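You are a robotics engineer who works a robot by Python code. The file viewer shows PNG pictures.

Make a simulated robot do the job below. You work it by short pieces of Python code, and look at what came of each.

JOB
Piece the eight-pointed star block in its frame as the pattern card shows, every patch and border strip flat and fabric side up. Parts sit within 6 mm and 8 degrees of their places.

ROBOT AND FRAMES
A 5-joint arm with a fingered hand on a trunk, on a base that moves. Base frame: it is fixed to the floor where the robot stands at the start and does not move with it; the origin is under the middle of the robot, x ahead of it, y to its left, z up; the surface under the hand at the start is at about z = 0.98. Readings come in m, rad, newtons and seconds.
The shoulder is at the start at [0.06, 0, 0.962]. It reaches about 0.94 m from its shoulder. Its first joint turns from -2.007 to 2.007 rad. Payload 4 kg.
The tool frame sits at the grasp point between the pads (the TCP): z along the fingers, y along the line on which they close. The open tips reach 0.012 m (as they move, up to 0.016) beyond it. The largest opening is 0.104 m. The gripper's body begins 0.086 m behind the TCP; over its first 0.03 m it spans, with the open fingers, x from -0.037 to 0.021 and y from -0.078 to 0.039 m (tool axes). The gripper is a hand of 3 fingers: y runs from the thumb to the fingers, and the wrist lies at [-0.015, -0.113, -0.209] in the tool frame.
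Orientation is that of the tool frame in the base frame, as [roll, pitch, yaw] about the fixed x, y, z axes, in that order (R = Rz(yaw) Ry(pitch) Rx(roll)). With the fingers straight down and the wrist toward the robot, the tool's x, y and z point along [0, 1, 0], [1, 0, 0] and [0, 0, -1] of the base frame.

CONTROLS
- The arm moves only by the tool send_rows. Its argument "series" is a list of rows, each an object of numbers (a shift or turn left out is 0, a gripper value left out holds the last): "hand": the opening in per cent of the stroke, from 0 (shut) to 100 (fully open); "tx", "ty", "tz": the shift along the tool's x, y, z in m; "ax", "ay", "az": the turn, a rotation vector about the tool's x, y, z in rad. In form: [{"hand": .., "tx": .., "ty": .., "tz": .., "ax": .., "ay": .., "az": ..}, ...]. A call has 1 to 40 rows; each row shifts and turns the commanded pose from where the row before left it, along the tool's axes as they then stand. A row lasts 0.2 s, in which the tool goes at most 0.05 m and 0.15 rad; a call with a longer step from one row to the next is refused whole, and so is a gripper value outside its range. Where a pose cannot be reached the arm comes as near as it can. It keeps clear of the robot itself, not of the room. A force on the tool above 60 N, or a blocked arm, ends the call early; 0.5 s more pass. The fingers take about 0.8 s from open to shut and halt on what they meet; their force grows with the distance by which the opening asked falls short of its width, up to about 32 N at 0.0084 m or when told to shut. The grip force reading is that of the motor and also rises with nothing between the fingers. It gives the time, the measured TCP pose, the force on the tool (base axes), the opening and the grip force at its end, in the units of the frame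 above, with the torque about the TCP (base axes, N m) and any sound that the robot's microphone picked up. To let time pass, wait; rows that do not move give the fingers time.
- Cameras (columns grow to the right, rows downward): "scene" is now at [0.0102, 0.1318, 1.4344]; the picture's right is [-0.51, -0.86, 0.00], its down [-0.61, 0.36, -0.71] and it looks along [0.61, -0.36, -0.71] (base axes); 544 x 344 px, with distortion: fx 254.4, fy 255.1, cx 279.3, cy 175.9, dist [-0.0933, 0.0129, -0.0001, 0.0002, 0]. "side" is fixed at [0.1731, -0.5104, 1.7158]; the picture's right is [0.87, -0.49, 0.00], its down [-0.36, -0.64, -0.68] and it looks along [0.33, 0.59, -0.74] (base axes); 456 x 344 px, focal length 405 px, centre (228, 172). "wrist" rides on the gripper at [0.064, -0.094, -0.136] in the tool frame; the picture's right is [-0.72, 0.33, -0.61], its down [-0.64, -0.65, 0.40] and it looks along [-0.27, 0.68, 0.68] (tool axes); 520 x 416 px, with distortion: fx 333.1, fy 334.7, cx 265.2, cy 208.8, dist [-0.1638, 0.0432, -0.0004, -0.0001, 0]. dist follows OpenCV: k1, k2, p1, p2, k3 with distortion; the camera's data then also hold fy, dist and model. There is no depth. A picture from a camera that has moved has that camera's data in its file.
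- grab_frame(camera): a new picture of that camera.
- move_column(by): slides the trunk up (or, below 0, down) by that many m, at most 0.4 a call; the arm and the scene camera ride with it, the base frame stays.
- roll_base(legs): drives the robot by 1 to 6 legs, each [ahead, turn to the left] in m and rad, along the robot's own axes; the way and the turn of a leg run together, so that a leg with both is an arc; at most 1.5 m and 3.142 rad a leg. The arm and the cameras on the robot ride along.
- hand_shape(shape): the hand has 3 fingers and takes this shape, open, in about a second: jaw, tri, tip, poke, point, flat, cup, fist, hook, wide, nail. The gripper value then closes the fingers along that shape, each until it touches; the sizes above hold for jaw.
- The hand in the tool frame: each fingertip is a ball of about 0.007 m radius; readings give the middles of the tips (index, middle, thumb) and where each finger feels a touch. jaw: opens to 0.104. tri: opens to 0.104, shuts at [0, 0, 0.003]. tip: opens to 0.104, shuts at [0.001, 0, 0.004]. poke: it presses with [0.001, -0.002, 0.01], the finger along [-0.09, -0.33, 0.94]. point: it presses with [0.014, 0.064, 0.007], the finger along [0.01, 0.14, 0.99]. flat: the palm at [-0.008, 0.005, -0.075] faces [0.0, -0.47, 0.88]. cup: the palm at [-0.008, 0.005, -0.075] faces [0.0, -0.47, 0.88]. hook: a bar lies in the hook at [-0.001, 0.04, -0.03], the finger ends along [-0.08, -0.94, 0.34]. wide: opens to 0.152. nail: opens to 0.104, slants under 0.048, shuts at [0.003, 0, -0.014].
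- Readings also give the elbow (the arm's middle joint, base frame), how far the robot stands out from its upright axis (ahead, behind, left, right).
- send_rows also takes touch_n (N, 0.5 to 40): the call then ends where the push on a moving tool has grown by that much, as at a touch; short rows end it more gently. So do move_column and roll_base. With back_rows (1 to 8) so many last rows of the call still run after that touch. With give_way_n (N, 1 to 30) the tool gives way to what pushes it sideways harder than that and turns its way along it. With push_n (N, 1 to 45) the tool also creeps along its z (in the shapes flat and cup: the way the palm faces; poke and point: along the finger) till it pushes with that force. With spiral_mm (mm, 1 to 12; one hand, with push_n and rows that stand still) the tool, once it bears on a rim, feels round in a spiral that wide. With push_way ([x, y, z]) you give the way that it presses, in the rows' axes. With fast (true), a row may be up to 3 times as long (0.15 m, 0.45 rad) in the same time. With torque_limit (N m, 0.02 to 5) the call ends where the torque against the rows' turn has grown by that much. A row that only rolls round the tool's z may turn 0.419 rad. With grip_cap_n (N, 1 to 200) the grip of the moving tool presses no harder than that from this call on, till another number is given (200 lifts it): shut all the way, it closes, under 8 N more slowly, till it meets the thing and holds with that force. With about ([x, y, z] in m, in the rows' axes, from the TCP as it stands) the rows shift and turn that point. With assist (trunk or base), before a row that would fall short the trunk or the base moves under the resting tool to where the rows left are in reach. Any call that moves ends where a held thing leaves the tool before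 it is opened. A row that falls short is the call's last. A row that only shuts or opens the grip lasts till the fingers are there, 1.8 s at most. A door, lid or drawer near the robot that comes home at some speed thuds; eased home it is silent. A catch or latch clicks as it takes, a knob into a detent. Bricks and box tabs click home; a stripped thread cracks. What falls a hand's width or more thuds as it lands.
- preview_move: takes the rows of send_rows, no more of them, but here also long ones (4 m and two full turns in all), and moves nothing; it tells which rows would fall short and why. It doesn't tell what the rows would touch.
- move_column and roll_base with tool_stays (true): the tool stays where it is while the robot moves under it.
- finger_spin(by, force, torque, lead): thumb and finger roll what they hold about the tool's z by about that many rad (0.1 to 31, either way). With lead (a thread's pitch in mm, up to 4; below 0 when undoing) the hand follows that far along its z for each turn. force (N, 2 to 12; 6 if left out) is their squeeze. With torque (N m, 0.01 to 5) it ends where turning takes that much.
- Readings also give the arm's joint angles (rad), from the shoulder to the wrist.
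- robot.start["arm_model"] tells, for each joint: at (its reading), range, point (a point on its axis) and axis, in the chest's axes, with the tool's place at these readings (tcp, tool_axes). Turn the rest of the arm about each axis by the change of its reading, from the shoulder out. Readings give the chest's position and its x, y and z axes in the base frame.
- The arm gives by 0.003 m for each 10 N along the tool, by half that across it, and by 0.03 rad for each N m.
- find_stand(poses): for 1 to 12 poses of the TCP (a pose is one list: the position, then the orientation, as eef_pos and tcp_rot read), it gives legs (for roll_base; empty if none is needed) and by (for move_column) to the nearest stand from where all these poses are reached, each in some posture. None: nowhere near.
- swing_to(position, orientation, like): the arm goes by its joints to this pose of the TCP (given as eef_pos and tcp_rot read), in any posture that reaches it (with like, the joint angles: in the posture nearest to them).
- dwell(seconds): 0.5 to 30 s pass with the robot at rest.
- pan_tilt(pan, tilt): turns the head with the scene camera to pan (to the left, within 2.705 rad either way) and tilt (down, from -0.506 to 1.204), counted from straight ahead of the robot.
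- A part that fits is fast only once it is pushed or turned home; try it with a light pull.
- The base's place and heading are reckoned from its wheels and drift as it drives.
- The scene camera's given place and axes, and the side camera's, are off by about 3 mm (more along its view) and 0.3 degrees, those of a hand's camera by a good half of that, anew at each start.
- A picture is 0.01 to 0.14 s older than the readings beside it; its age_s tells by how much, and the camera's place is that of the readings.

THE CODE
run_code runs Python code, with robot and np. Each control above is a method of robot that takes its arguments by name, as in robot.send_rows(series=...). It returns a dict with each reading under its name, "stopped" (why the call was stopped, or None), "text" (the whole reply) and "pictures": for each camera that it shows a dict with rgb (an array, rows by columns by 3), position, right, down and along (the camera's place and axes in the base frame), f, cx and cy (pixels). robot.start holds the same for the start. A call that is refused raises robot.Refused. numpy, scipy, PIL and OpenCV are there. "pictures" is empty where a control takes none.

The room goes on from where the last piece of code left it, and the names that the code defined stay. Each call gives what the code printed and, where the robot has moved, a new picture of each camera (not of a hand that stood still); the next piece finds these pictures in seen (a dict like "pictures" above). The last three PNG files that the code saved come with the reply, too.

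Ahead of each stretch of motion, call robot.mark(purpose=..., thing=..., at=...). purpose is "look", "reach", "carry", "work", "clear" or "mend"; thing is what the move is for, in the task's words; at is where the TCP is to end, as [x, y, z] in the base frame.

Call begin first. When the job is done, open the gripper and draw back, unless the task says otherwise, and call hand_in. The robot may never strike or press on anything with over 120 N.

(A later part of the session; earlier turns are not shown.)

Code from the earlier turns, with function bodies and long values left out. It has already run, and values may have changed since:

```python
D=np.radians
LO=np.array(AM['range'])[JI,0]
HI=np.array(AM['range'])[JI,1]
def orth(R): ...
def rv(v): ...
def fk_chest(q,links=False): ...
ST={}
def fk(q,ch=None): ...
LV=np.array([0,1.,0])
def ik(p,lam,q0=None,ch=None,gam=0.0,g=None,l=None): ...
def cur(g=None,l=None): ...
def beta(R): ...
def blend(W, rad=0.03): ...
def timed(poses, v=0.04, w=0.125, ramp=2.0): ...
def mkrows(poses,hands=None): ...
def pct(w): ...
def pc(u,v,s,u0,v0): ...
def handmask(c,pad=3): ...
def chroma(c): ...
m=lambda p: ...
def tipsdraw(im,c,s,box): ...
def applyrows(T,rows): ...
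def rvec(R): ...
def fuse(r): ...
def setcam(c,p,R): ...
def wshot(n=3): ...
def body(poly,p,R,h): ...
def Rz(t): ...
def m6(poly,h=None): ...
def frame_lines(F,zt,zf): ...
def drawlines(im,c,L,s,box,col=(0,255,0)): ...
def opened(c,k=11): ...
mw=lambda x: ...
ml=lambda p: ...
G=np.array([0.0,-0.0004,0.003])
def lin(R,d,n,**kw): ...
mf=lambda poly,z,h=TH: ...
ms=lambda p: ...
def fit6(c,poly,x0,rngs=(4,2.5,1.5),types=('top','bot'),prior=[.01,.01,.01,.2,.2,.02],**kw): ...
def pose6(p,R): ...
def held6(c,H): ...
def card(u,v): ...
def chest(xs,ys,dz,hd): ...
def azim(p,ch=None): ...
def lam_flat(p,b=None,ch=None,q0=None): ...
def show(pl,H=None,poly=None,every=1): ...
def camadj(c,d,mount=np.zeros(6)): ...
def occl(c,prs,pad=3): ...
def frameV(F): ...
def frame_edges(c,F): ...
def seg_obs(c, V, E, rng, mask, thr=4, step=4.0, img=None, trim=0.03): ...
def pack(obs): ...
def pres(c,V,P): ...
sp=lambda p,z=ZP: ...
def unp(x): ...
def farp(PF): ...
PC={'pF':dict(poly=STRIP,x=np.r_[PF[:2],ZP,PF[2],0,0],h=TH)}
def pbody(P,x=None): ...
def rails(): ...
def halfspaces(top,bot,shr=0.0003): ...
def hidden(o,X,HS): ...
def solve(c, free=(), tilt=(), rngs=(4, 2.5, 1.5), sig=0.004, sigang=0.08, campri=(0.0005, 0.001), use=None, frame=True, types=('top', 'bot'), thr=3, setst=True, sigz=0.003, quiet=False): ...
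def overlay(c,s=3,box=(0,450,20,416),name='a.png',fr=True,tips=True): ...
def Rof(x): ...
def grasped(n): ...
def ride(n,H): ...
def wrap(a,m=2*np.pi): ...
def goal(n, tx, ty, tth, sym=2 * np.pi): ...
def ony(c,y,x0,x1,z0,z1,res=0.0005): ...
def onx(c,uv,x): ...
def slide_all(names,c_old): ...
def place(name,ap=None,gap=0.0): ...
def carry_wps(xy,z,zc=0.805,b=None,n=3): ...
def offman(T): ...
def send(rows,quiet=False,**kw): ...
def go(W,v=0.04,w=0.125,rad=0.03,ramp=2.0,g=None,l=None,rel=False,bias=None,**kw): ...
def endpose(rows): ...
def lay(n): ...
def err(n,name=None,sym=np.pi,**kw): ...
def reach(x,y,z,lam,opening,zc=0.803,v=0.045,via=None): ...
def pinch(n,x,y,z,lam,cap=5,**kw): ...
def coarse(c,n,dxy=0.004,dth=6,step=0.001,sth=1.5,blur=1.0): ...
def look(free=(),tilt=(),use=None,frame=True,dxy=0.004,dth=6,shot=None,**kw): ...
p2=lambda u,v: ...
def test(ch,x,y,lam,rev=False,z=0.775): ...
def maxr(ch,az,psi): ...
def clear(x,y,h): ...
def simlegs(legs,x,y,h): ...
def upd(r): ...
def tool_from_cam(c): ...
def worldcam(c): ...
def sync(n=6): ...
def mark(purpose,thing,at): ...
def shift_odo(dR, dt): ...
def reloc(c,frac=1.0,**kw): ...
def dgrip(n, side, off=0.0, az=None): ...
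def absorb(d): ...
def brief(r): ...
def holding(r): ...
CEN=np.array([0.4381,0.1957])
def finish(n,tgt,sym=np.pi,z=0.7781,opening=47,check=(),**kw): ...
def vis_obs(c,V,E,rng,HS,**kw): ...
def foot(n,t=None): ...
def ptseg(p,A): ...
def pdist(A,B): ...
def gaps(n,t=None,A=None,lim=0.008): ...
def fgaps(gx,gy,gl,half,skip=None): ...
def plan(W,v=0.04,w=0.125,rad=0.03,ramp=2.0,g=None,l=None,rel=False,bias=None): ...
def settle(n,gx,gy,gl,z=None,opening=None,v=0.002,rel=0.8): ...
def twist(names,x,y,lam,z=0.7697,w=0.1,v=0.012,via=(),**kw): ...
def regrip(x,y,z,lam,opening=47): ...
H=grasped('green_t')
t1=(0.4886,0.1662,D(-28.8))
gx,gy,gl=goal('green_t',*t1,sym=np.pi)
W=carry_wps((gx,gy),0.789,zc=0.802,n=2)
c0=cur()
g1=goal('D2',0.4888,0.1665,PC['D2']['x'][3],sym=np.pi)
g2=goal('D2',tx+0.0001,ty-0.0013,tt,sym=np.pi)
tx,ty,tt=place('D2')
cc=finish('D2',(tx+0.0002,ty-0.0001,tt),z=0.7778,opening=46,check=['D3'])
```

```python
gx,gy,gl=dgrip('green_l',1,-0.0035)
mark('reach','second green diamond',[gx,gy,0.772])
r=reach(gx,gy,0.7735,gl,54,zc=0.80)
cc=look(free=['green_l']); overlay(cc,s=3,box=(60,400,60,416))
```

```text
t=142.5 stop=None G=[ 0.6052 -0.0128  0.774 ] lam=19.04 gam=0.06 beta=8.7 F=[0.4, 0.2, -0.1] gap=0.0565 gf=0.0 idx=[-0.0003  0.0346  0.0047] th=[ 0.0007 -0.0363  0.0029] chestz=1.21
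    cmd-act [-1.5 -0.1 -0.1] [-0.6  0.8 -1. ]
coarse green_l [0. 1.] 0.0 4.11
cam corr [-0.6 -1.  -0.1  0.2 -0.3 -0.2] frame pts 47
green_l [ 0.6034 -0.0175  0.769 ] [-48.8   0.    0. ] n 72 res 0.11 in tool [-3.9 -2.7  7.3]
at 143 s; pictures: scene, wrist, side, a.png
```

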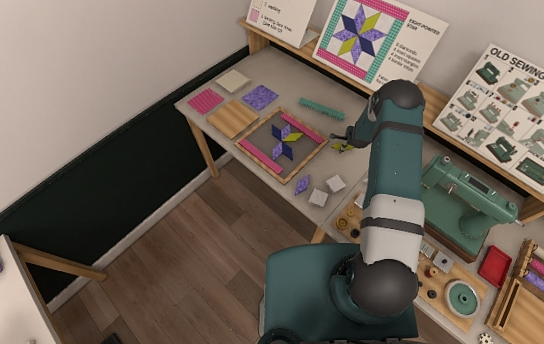

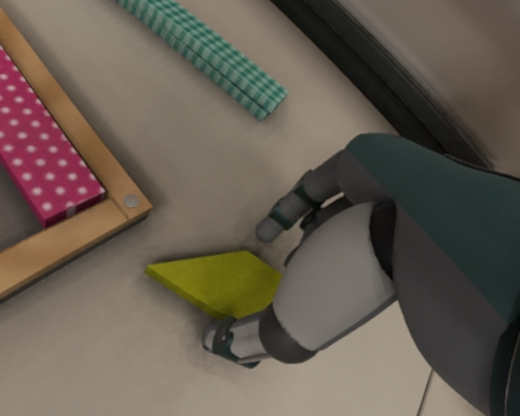

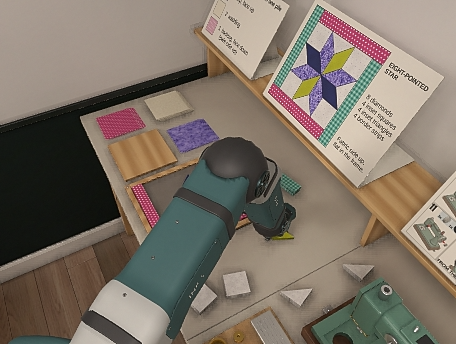

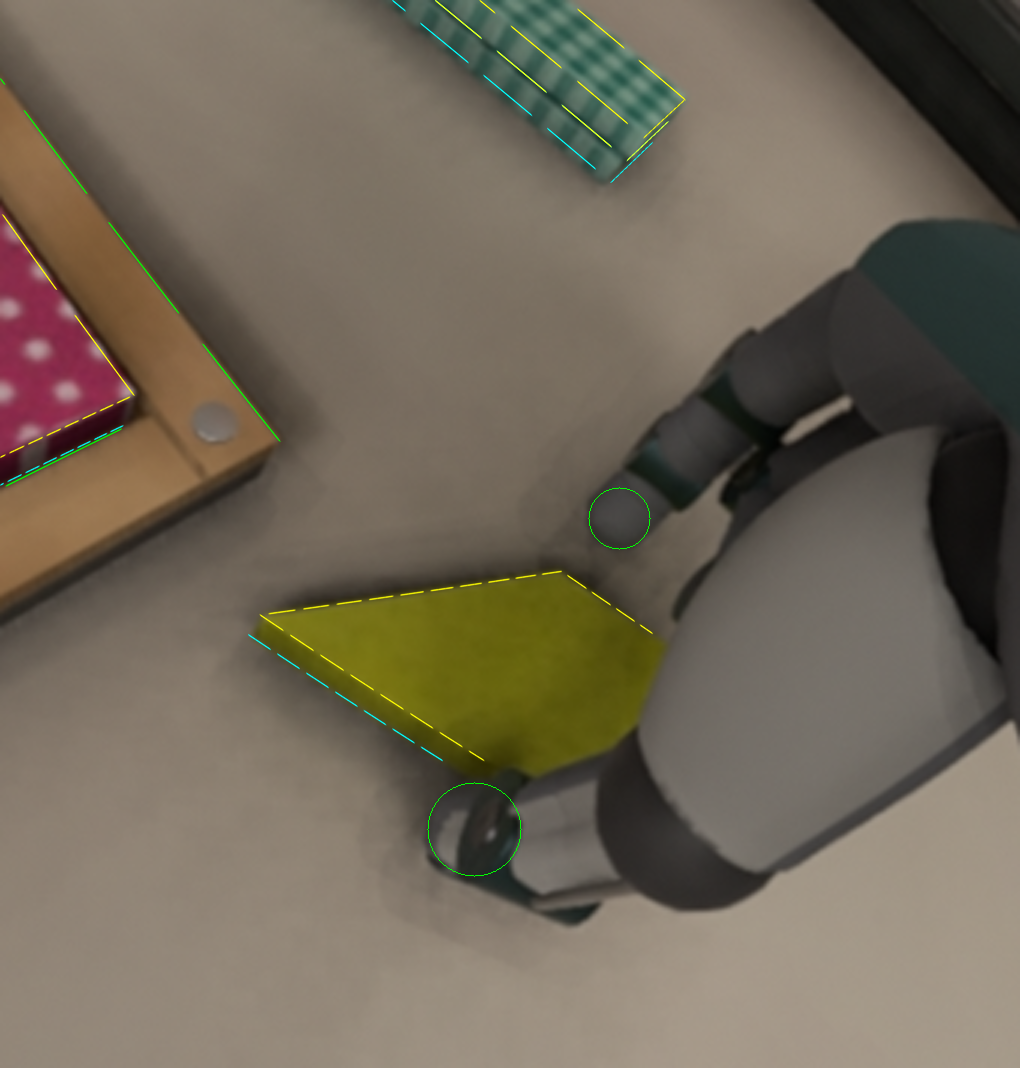

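```python
gx,gy,gl=dgrip('green_l',1,-0.0038)
r=pinch('green_l',gx,gy,0.7697,gl); assert holding(r)
cc=look(free=['green_l'],dxy=0.002,dth=3)
tx,ty,tt=place('D6'); t1=(2*CEN[0]-0.4886,2*CEN[1]-0.1662,D(-28.8)); print(gaps('green_l',t1))
g1=goal('green_l',*t1,sym=np.pi); b=beta(fk(ik(np.array([g1[0],g1[1],0.778]),g1[2])[0])[1]); print(b)
c0=cur(); xy=(c0[0]-0.002,c0[1]-0.002); gl=lam_flat(xy,b); print(np.degrees(gl))
mark('work','second green diamond',[*xy,0.7697])
r=twist(['green_l'],*xy,gl,z=0.7695)
cc=look(free=['green_l'],dxy=0.002,dth=3); H=grasped('green_l'); overlay(cc,s=3,box=(60,400,60,416))
g1=goal('green_l',*t1,sym=np.pi); print(np.degrees(g1[2]),np.degrees(lam_flat(g1[:2])),fgaps(*g1,0.025),fgaps(*goal('green_l',*place('D6'),sym=np.pi),0.025))
```

```text
t=144.5 stop=None G=[ 0.6031 -0.0135  0.7705] lam=18.73 gam=0.01 beta=8.9 F=[0.3, -0.3, 0.1] gap=0.0362 gf=4.7 idx=[-0.0003  0.0248  0.0039] th=[ 0.0008 -0.0267  0.003 ] chestz=1.21
    {'touch': [[-0.0003, 0.0203, 0.0044], None, [-0.0004, -0.0215, 0.0031]]}
    cmd-act [-1.1  0.6 -0.6] [ 0.8  1.2 -0.8]
coarse green_l [1. 2.] 0.0 4.09
cam corr [-0.4 -1.1 -0.5  0.3 -0.2 -0.2] frame pts 48
green_l [ 0.6039 -0.0172  0.769 ] [-49.37   0.     0.  ] n 60 res 0.07 in tool [-2.9  0.   3.6]
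{'pN': 3.3, 'D4': 2.5, 'D8': 5.4, 'D3': 5.1, 'D7': 4.1, 'D2': 4.2}
16.297277410381444
9.34005106310945
t=145.6 stop=None G=[ 0.6008 -0.0164  0.7703] lam=9.36 gam=0.18 beta=16.3 F=[-0.4, 0.9, -0.1] gap=0.0362 gf=5.5 idx=[-0.0003  0.0248  0.0039] th=[ 0.0008 -0.0267  0.003 ] chestz=1.21
    {'touch': [[0.0003, 0.0201, 0.0043], None, [-0.0002, -0.021, 0.0024]]}
    cmd-act [-0.5  1.2 -0.7] [-0.4  3.8 -0.6]
coarse green_l [0. 0.] 0.0 4.16
cam corr [ 0.3 -1.1 -0.1  0.1 -0.1 -0.1] frame pts 38
green_l [ 0.6021 -0.02    0.769 ] [-58.2   0.    0. ] n 59 res 0.06 in tool [-2.8  0.2  3.5]
38.75095056885555 39.275794736661425 {} {'th-D7': 3.3}
at 146 s; pictures: scene, wrist, side, a.png
```

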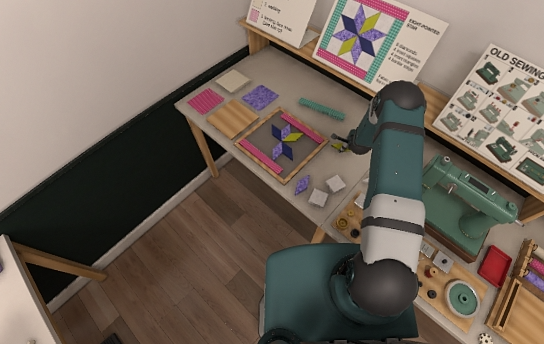

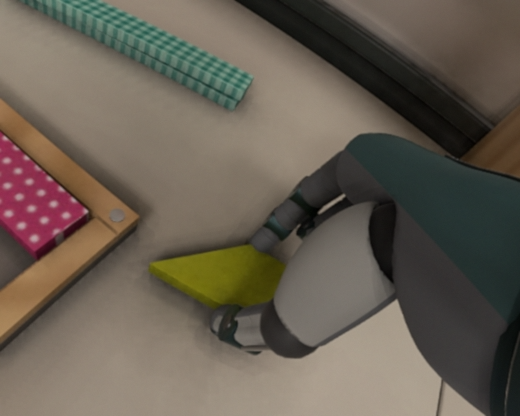

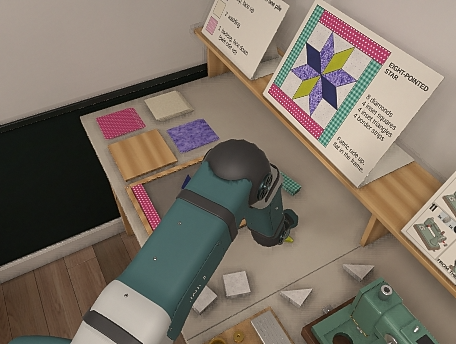

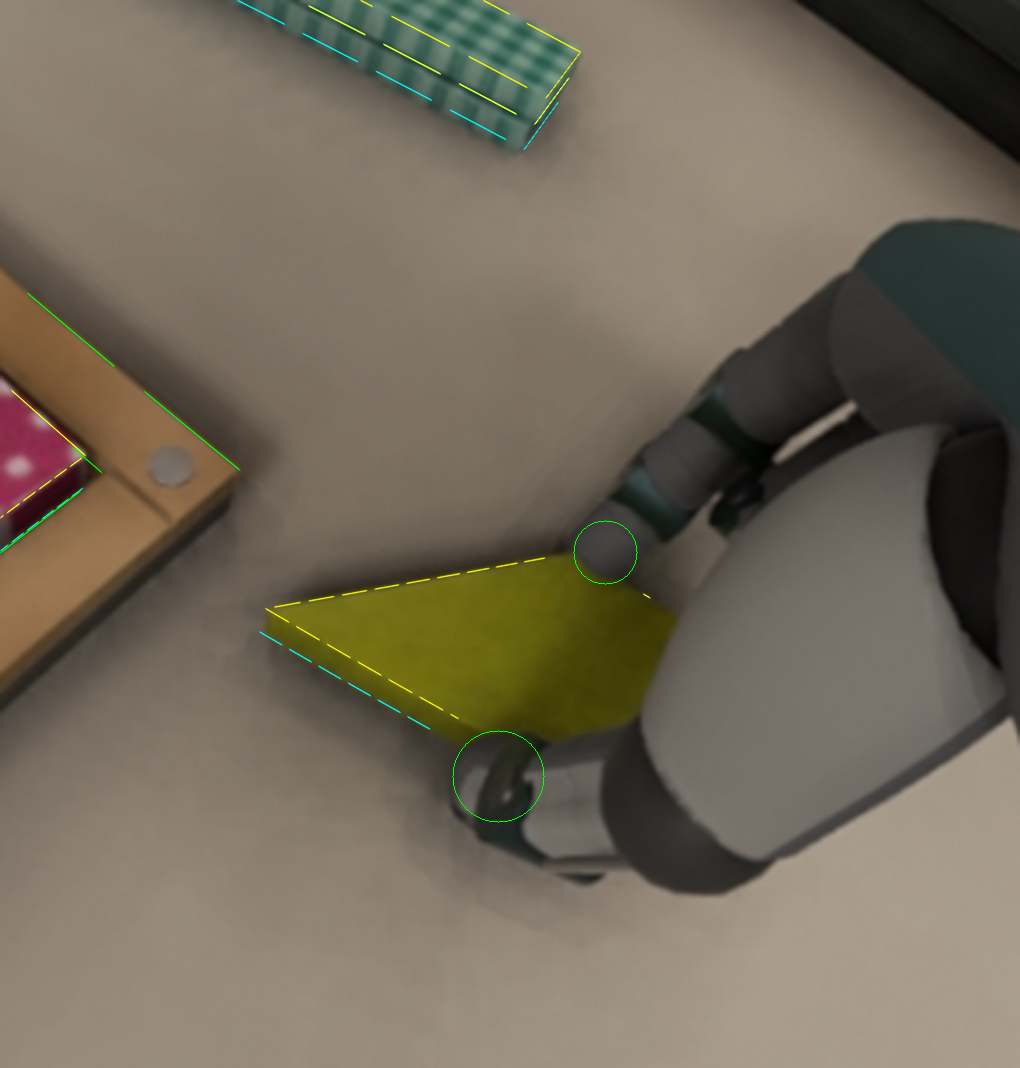

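```python
t1=(0.3872,0.2250,D(-28.6)); print(gaps('green_l',t1))
gx,gy,gl=goal('green_l',*t1,sym=np.pi)
mark('carry','second green diamond',[gx,gy,0.778])
W=carry_wps((gx,gy),0.790,zc=0.802,n=3); W[-1]=(*W[-1][:3],gl); W[-2]=(*W[-2][:3],gl)
r=go(W,v=0.04,rad=0.012); PC['D6']=PC.pop('green_l'); ride('D6',H)
cc=look(tilt=['D6'],sigz=0.0003,dxy=0.002,dth=3); overlay(cc,box=(0,450,0,416)); print(gaps('D6'))
```

```text
{'pN': 2.8, 'D4': 2.8, 'D8': 5.5, 'D3': 5.3, 'D7': 4.0, 'D2': 4.4}
t=148.5 stop=None G=[0.3843 0.2281 0.7914] lam=38.84 gam=-0.23 beta=16.6 F=[-0.5, -0.9, -0.6] gap=0.036 gf=4.7 idx=[-0.0003  0.0248  0.0039] th=[ 0.0008 -0.0267  0.003 ] chestz=1.21
    {'touch': [[0.0001, 0.0196, 0.0044], None, [-0.0003, -0.0216, 0.0028]]}
    cmd-act [ 1.  -0.3 -1. ] [ 1.9 -3.6  1.9]
coarse D6 [0. 0.] -3.0 4.4
cam corr [ 0.5 -0.7  0.  -0.4  1.  -0.8] frame pts 117
D6 [0.3864 0.226  0.7901] [-3.111e+01  1.830e+00 -3.000e-02] n 57 res 0.07 in tool [-2.4  0.1  3.6]
{'pN': 3.2, 'D4': 4.7, 'D8': 6.1, 'D3': 6.6, 'D7': 3.0, 'D2': 5.5}
at 148 s; pictures: scene, wrist, side, a.png
```

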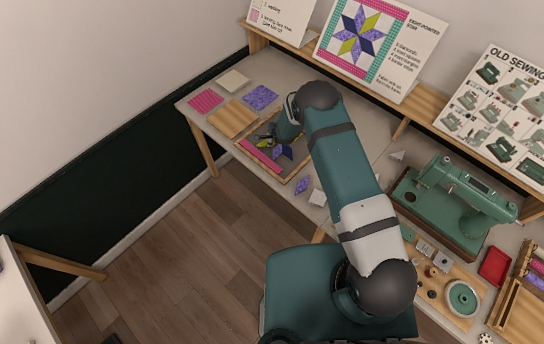

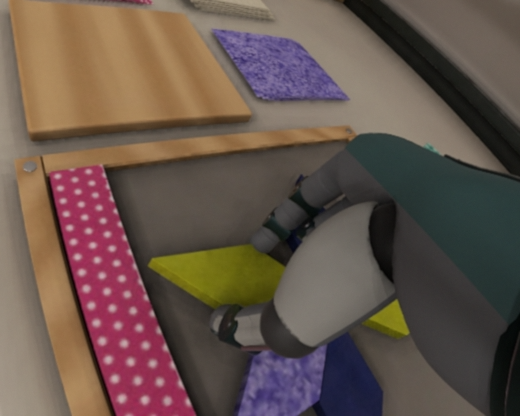

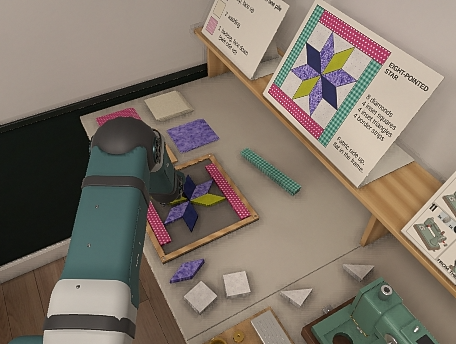

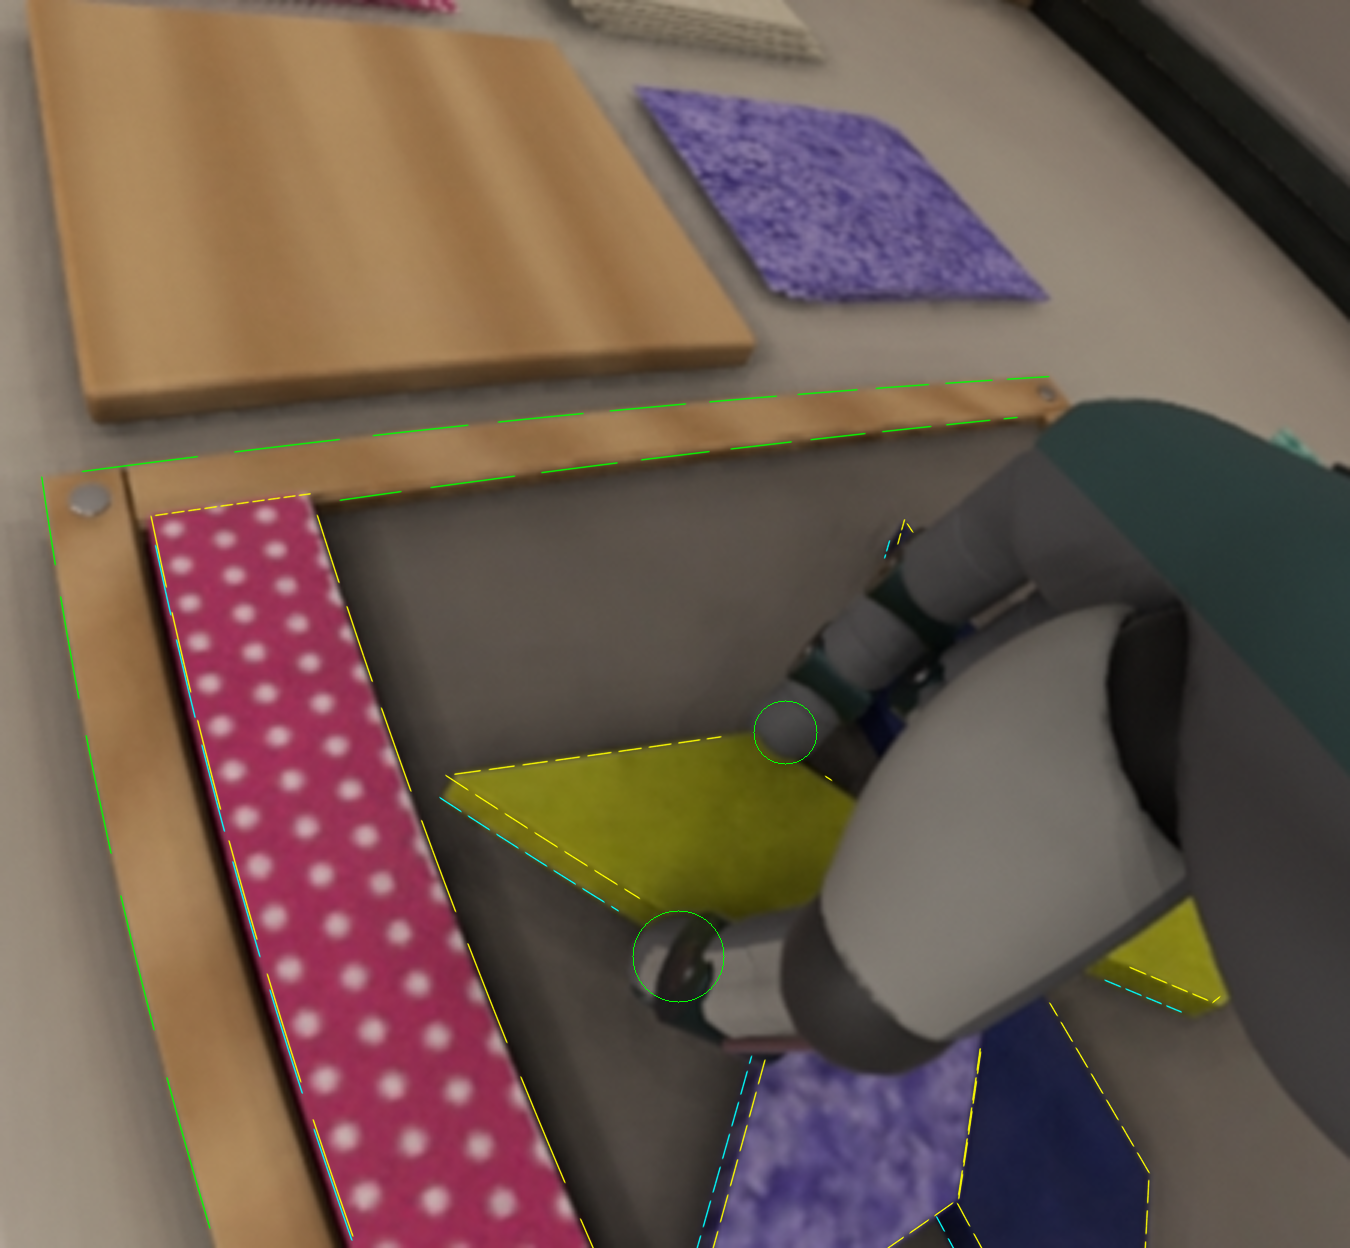

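```python
tx,ty,tt=place('D6'); c0=cur(); print(gaps('D6',(tx,ty,tt)))
g1=goal('D6',0.3868,0.2262,PC['D6']['x'][3],sym=np.pi); g2=goal('D6',tx-0.0002,ty+0.0025,tt-D(1),sym=np.pi); print(gaps('D6',(tx-0.0002,ty+0.0025,tt-D(1))))
r=go([(g1[0],g1[1],0.7865,g1[2]),(g1[0],g1[1],0.7778,g1[2]),(g2[0],g2[1],0.7778,g2[2])],v=0.005,w=0.04,rad=0.002,ramp=1,rel=True)
slide_all(['D6'],c0); lay('D6')
cc=look(free=['D6'],dxy=0.002,dth=3); overlay(cc,s=4,box=(100,340,130,416)); err('D6'); print(gaps('D6'))
```

```text
{'pN': 1.3, 'D4': -0.1, 'D8': 1.1, 'D3': 1.0, 'D7': 0.3, 'D2': 0.3}
{'pN': 1.5, 'D4': 0.0, 'D8': 2.8, 'D3': 2.1, 'D7': 2.3, 'D2': 1.3}
t=150.4 stop=None G=[0.3866 0.22   0.7774] lam=46.16 gam=0.22 beta=10.4 F=[0.2, 1.5, 0.7] gap=0.0369 gf=5.3 idx=[-0.0013  0.0245  0.0039] th=[ 0.0008 -0.0267  0.003 ] chestz=1.21
    {'touch': [[-0.0008, 0.0202, 0.0052], None, [-0.0007, -0.0214, 0.0022]]}
    cmd-act [-0.2  1.1  0.1] [-1.8  0.1  3.2]
coarse D6 [ 0. -1.] 0.0 4.32
cam corr [-0.2 -0.5  0.3 -0.3  1.4 -0.4] frame pts 162
D6 [0.3884 0.2176 0.777 ] [-23.34   0.     0.  ] n 60 res 0.06 in tool [-2.9 -0.4  3.2]
D6 error mm [0.4 1. ] deg -0.7
{'pN': 1.9, 'D4': -0.5, 'D8': 1.5, 'D3': 0.9, 'D7': 1.1, 'D2': -0.0}
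at 150 s; pictures: scene, wrist, side, a.png
```

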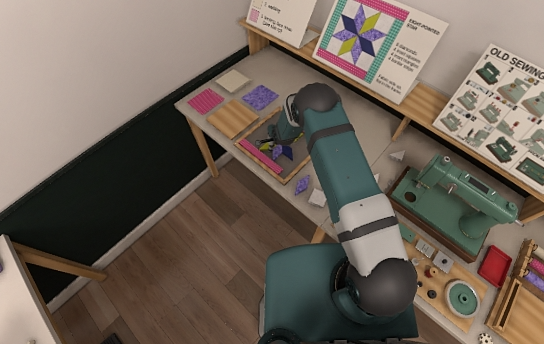

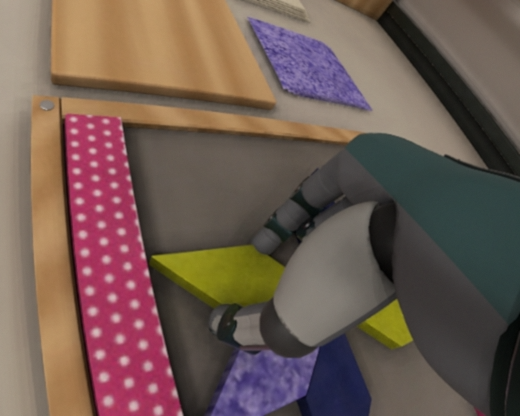

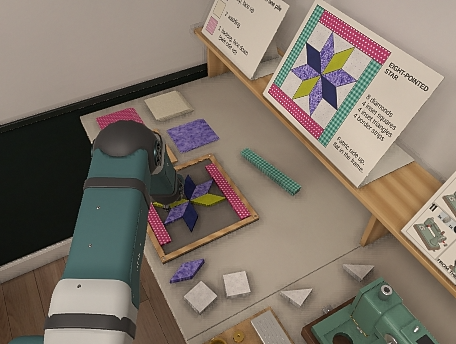

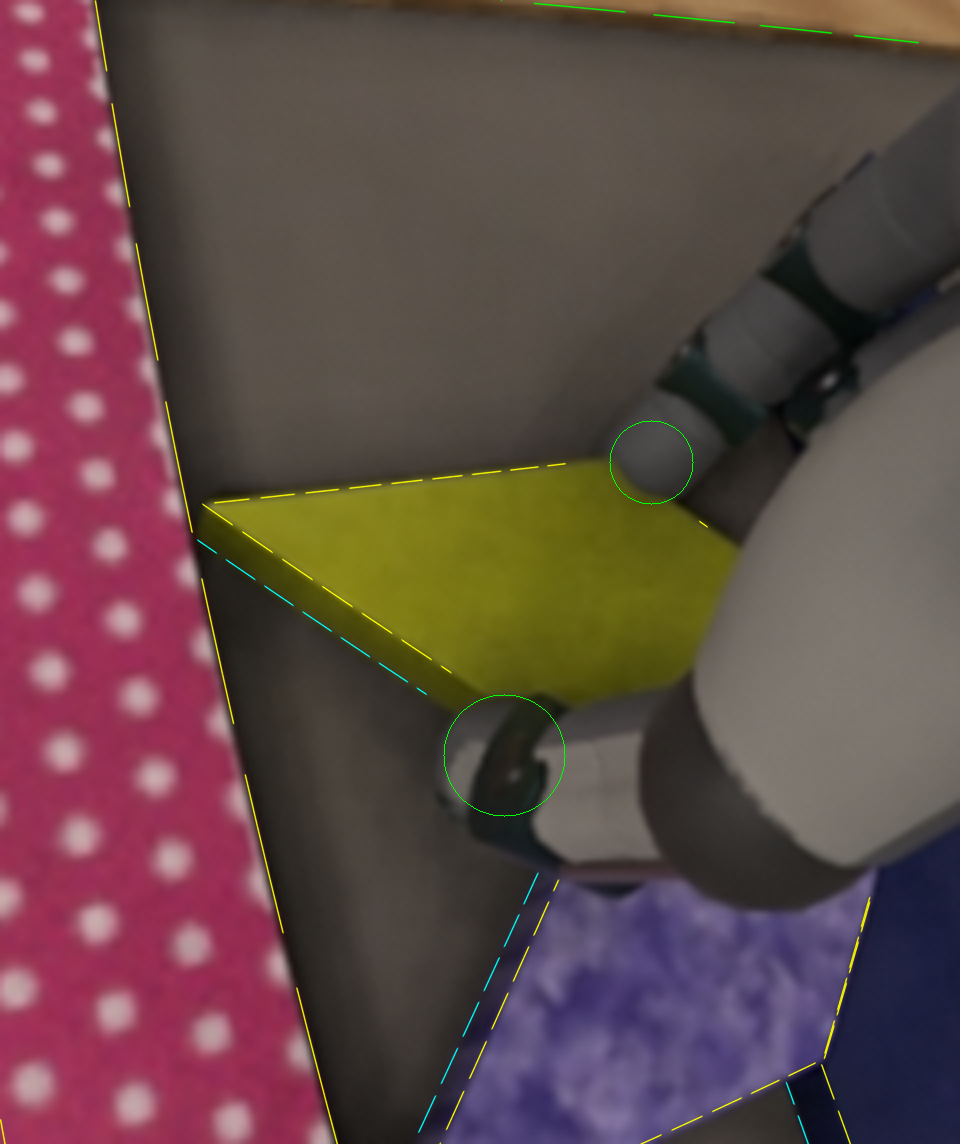

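```python
tx,ty,tt=place('D6')
cc=finish('D6',(tx-0.0002,ty-0.0003,tt),z=0.7778,opening=46,check=['D7']); overlay(cc,s=4,box=(100,340,130,416)); err('D6'); err('D7'); print(gaps('D6'))
```

```text
t=152.1 stop=None G=[0.3849 0.2185 0.7772] lam=46.74 gam=0.14 beta=10.0 F=[-0.1, 0.3, 1.2] gap=0.0472 gf=0.1 idx=[0.0008 0.0303 0.0039] th=[-0.0005 -0.0324  0.0033] chestz=1.21
    {'mean force': [0.28, -0.14, 0.08]}
    cmd-act [0.9 1.2 0.5] [-4.4 -0.9  4.7]
coarse D6 [0. 0.] 1.5 4.36
coarse D7 [1. 0.] 3.0 4.09
cam corr [ 0.2 -0.5  0.4 -0.3  1.2 -0.3] frame pts 160
D6 [0.3873 0.216  0.777 ] [-21.75   0.     0.  ] n 66 res 0.06 in tool [-3.  -0.3  3.1]
D7 [0.3899 0.1747 0.777 ] [26.42  0.    0.  ] n 41 res 0.84 in tool [-32.8 -28.6  -2.3]
D6 error mm [-0.7 -0.5] deg 0.89
D7 error mm [ 2.  -0.4] deg 4.05
{'pN': 0.3, 'D4': 0.0, 'D8': 1.4, 'D3': 1.4, 'D7': -2.6, 'D2': 0.5}
at 152 s; pictures: scene, wrist, side, a.png
```

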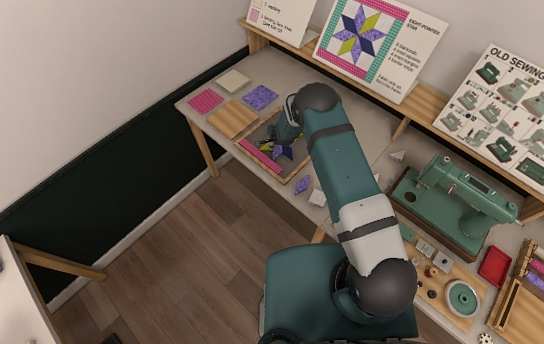

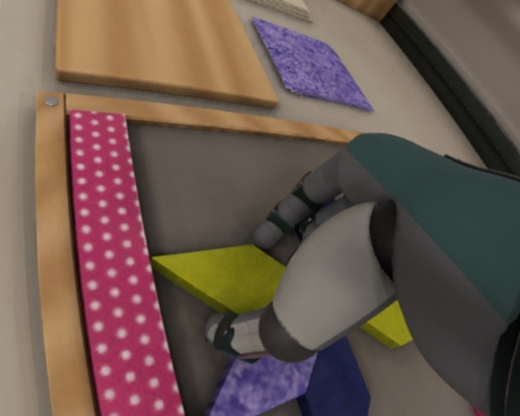

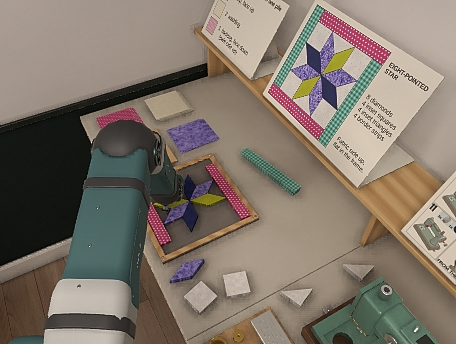

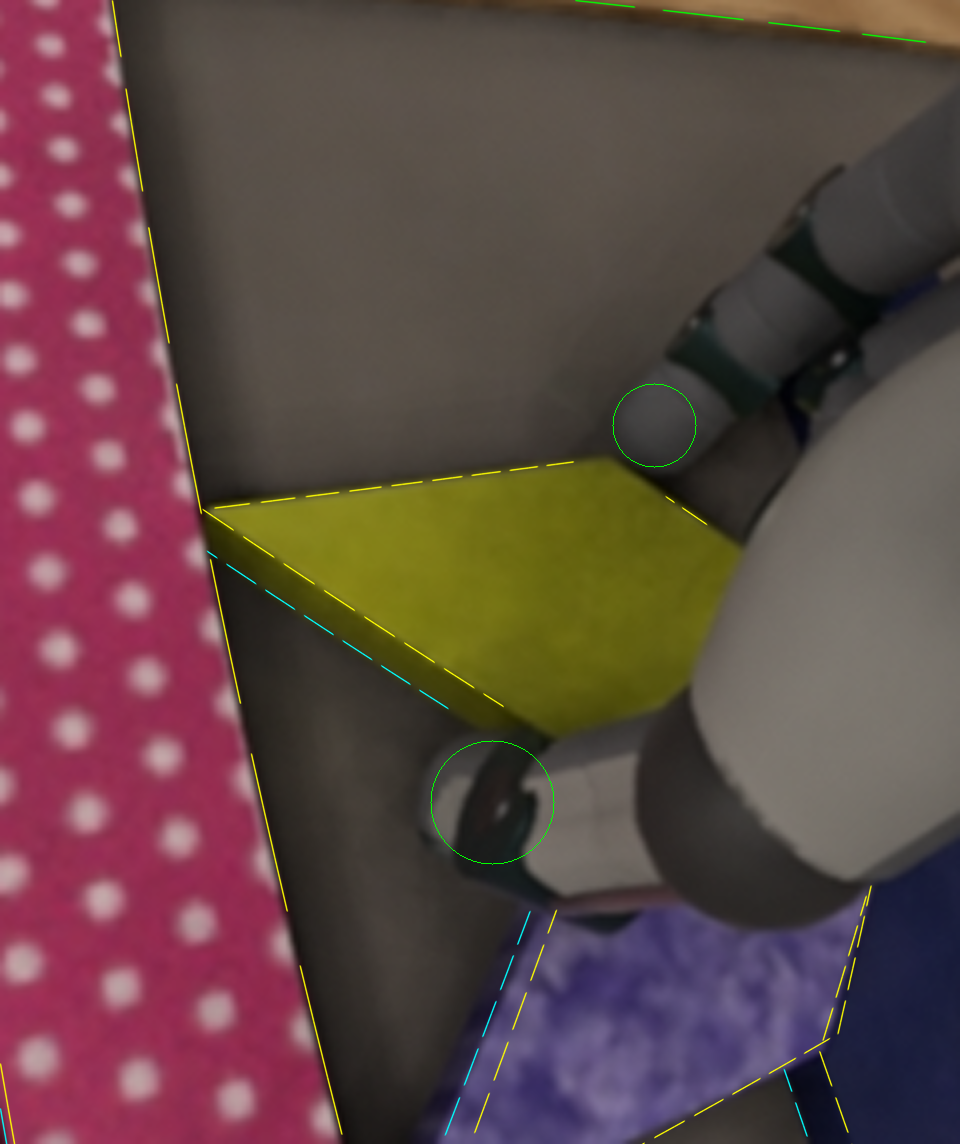

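```python
PC['D7']['x'][[0,1,3]]=[0.3886,0.1749,D(22)]
print(G,LV)
for n in('sNR','sNL','sFL','sFR'): print(n,np.round(place(n)[:2],4),gaps('sqA_t',place(n)))
for n in('tR','tL','tF','tN'): print(n,np.round(place(n)[:2],4),gaps('tri1_t',place(n)))
for n in('D1','D5'): print(n,np.round(place(n)[:2],4),gaps('purB_t',place(n)))
print(gaps('pN'),gaps('pF'))
ch=(ST['cp'],ST['cR'])
print('sqB',[test(ch,0.3326,-0.0906,D(l)) for l in(16.6,30,46,60,75,80)])
print('purB',[test(ch,0.3355,-0.01,D(l)) for l in(98,75,53,30,15,8,5)])
print(LO,HI,ST['tips'])
```

```text
[ 0.     -0.0004  0.003 ] [0. 1. 0.]
sNR [0.367 0.125] {'pN': 1.6, 'D8': -0.4, 'D7': -0.1}
sNL [0.3674 0.2668] {'pN': 0.6, 'D6': 0.5}
sFL [0.5092 0.2664] {'pF': 2.7, 'D4': -0.5, 'D3': 0.1}
sFR [0.5088 0.1246] {'pF': 1.5, 'D2': -0.1}
tR [0.4379 0.1095] {'D8': -0.2}
tL [0.4383 0.2819] {'D4': -0.1}
tF [0.5243 0.1955] {'pF': 2.4, 'D3': -0.8, 'D2': 0.4}
tN [0.3519 0.1959] {'pN': 1.4, 'D7': 0.4, 'D6': -1.6}
D1 [0.4587 0.1455] {'D4': 1.2, 'D8': 0.3, 'D3': 0.9, 'D7': -0.4, 'D2': -0.2, 'D6': 1.0}
D5 [0.4175 0.2459] {'D4': -0.7, 'D8': 1.3, 'D3': 0.9, 'D7': 0.8, 'D2': -0.2, 'D6': 0.4}
{'D7': 2.4, 'D6': 0.3, 'near': 0.9, 'left': 1.2} {'D3': 2.2, 'D2': 3.2, 'far': -0.0, 'right': 1.7}
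sqB ['(psi-29,b20,e2.40)', '(psi-16,b9,e2.38)', '(psi0,b-2,e2.38)', '(psi14,b-11,e2.38)', '(psi29,b-23,e2.40)', '(psi34,b-28,e2.40)']
purB ['(psi45,b-42,e2.26)', '(psi22,b-17,e2.23)', '(psi-0,b-1,e2.21)', '(psi-23,b15,e2.24)', '(psi-38,b30,e2.26)', '(psi-45,b39,e2.25)', '(psi-48,b44,e2.24)']
[-1.95477 -0.31416  0.03491 -2.00713 -3.00197] [1.95477 2.70526 2.56563 2.00713 3.00197] [[ 0.0008  0.0303  0.0039]
 [-0.0078 -0.004  -0.0497]
 [-0.0005 -0.0324  0.0033]]
at 152 s; pictures: none, as the robot has not moved
```

```python
def two_tips(pi,pt):
    pi=np.array(pi); pt=np.array(pt); d=pi-pt; L=np.linalg.norm(d); u=d/L
    return (*((pi+pt)/2+u*0.0008),np.arctan2(d[1],d[0])),L
(g0,L)=two_tips((0.3485,0.1305),(0.3235,0.0822)); print(g0,np.degrees(g0[2]),L,(L-0.0153)/0.104*100)
mark('reach','near pink border strip',[g0[0],g0[1],0.778])
c0=cur()
r=go([(c0[0],c0[1],0.802,c0[3]),(0.36,0.16,0.802,D(55)),(g0[0],g0[1],0.802,g0[2],37),(g0[0],g0[1],0.790,g0[2])],v=0.04,rad=0.014)
cc=look(free=['pN','D7'],dxy=0.001,dth=1.5); overlay(cc,box=(0,450,0,416)); print(gaps('pN'))
tipw=lambda: ST['p']+ST['tips']@ST['R'].T
print(tipw().round(4))
```

```text
(np.float64(0.33636773840333706), np.float64(0.10706047059524731), np.float64(1.0931693653330992)) 62.63399092658139 0.05438648729234128 37.58316085802046
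t=153.8 stop=None G=[0.3353 0.1071 0.789 ] lam=62.81 gam=-0.05 beta=-2.4 F=[0.3, 0.6, 0.5] gap=0.0383 gf=0.1 idx=[0.0006 0.0251 0.0038] th=[ 0.0002 -0.027   0.003 ] chestz=1.21
    cmd-act [1.3 1.2 1.4] [ 1.6  1.3 -3.1]
coarse pN [ 0. -1.] 0.0 4.37
coarse D7 [0. 0.] 0.0 4.3
cam corr [ 0.3 -0.4  0.1  0.2  0.7 -1.1] frame pts 144
pN [0.321  0.2104 0.777 ] [-90.53   0.     0.  ] n 89 res 0.11 in tool [60.9 85.2 12.5]
D7 [0.3889 0.1747 0.777 ] [22.77  0.    0.  ] n 32 res 0.17 in tool [-15.7  84.5  15.7]
{'D7': 3.1, 'D6': 0.4, 'near': 0.8, 'left': 2.9}
[[0.3467 0.1296 0.7883]
 [0.3408 0.1008 0.8407]
 [0.3232 0.0831 0.7891]]
at 154 s; pictures: scene, wrist, side, a.png
```

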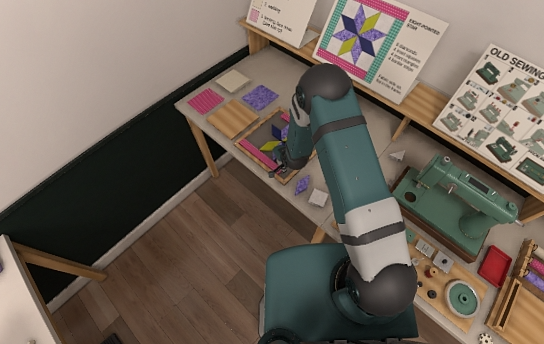

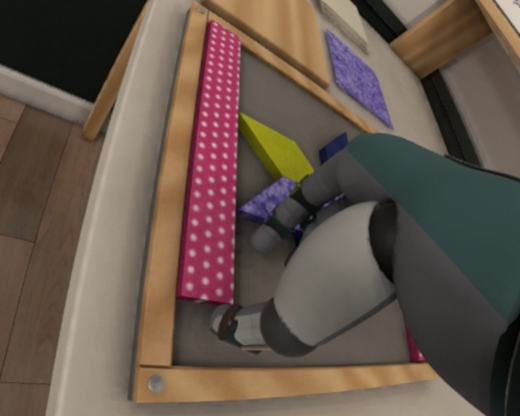

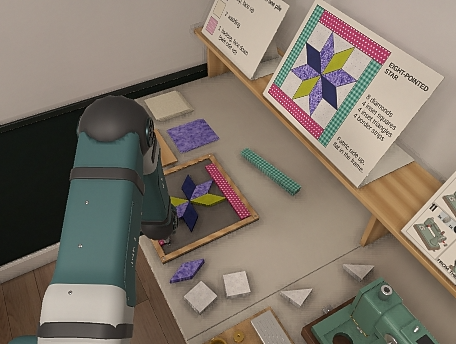

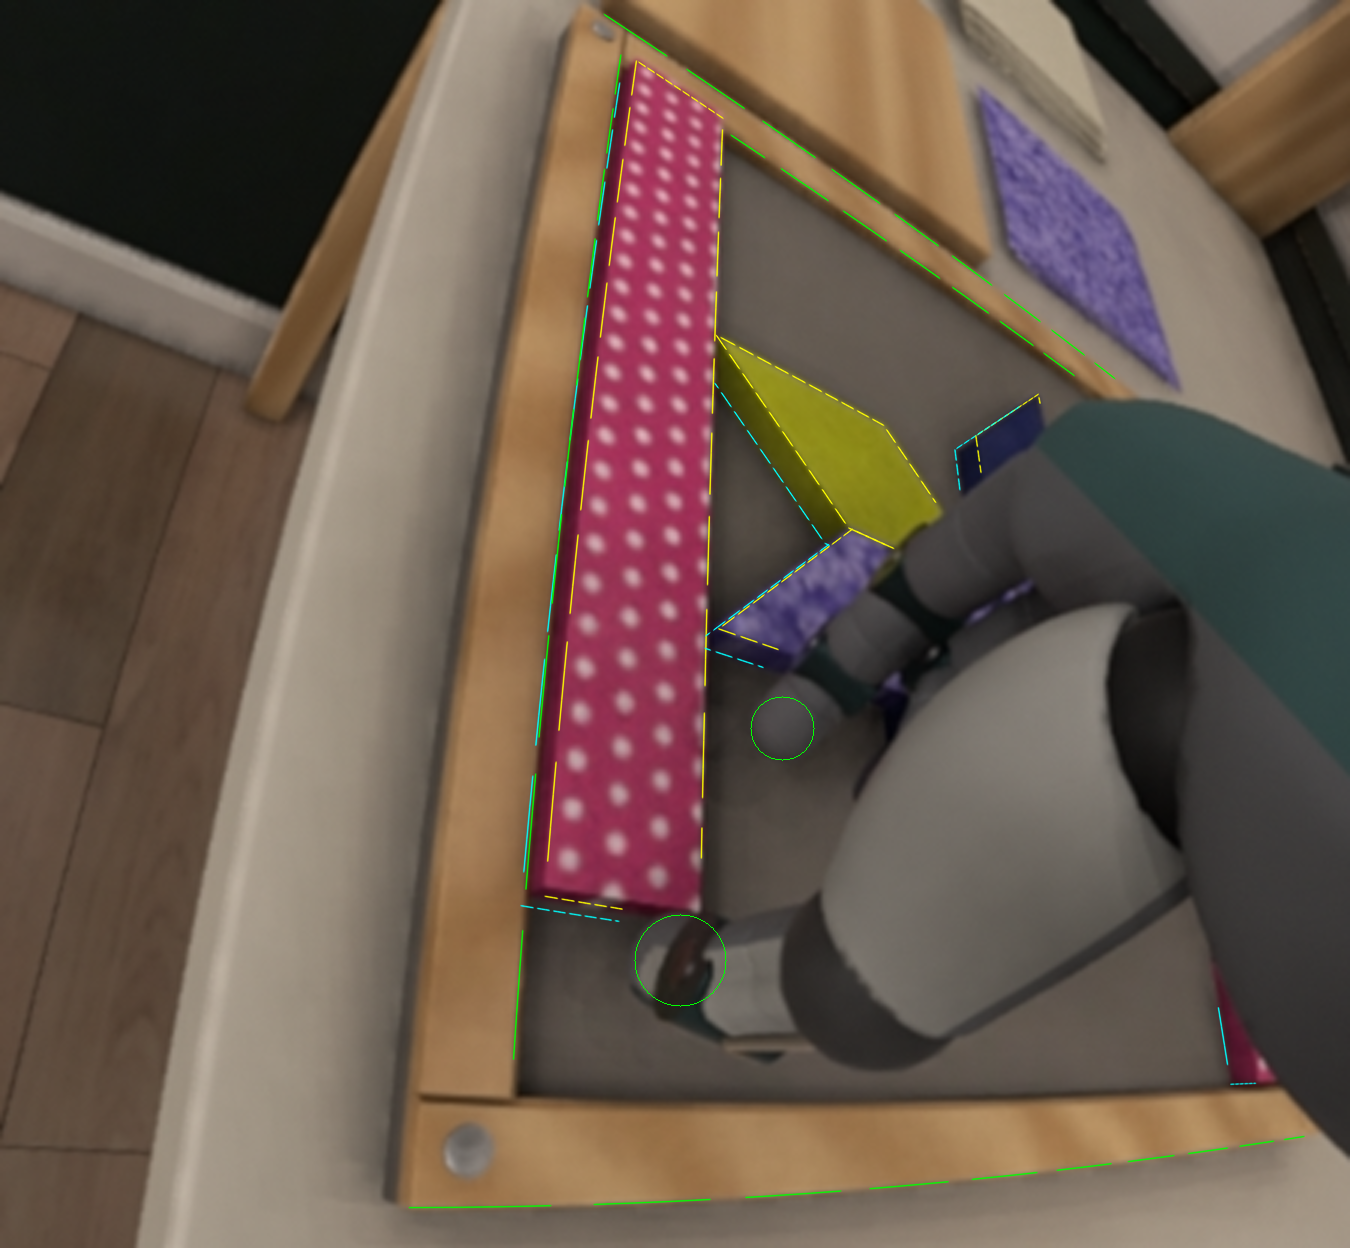

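```python
PC['pN']['x'][1]=0.2122
c0=cur(); mark('work','near pink border strip',[c0[0]-0.0057,c0[1]+0.0056,0.778])
r=go([(c0[0]+0.0005,c0[1],0.7783,c0[3]),(c0[0]-0.0056,c0[1]+0.002,0.7783,c0[3]),(c0[0]-0.0056,c0[1]+0.0055,0.7783,c0[3])],v=0.004,rad=0.0015,ramp=1,rel=0.8)
PC['pN']['x'][[0,1,3]]=[0.3197,0.2133,D(-90.15)]
cc=look(free=['pN'],dxy=0); overlay(cc,box=(0,450,0,416)); print(gaps('pN'),tipw().round(4))
```

```text
t=155.2 stop=None G=[0.3304 0.1116 0.7794] lam=62.74 gam=0.14 beta=-1.9 F=[-0.2, -0.6, 0.3] gap=0.0387 gf=0.0 idx=[0.0006 0.0251 0.0038] th=[ 0.0002 -0.027   0.003 ] chestz=1.21
    cmd-act [ 0.4  2.  -0. ] [-0.   3.5 -1.3]
cam corr [ 0.1 -0.5 -0.1 -0.   0.5 -0.3] frame pts 132
pN [0.3211 0.2113 0.777 ] [-90.55   0.     0.  ] n 79 res 0.13 in tool [54.4 84.2  3.8]
{'D7': 3.1, 'D6': 0.4, 'near': 0.8, 'left': 2.1} [[0.3418 0.1341 0.7786]
 [0.3361 0.1049 0.8308]
 [0.3182 0.0876 0.7793]]
at 155 s; pictures: scene, wrist, side, a.png
```

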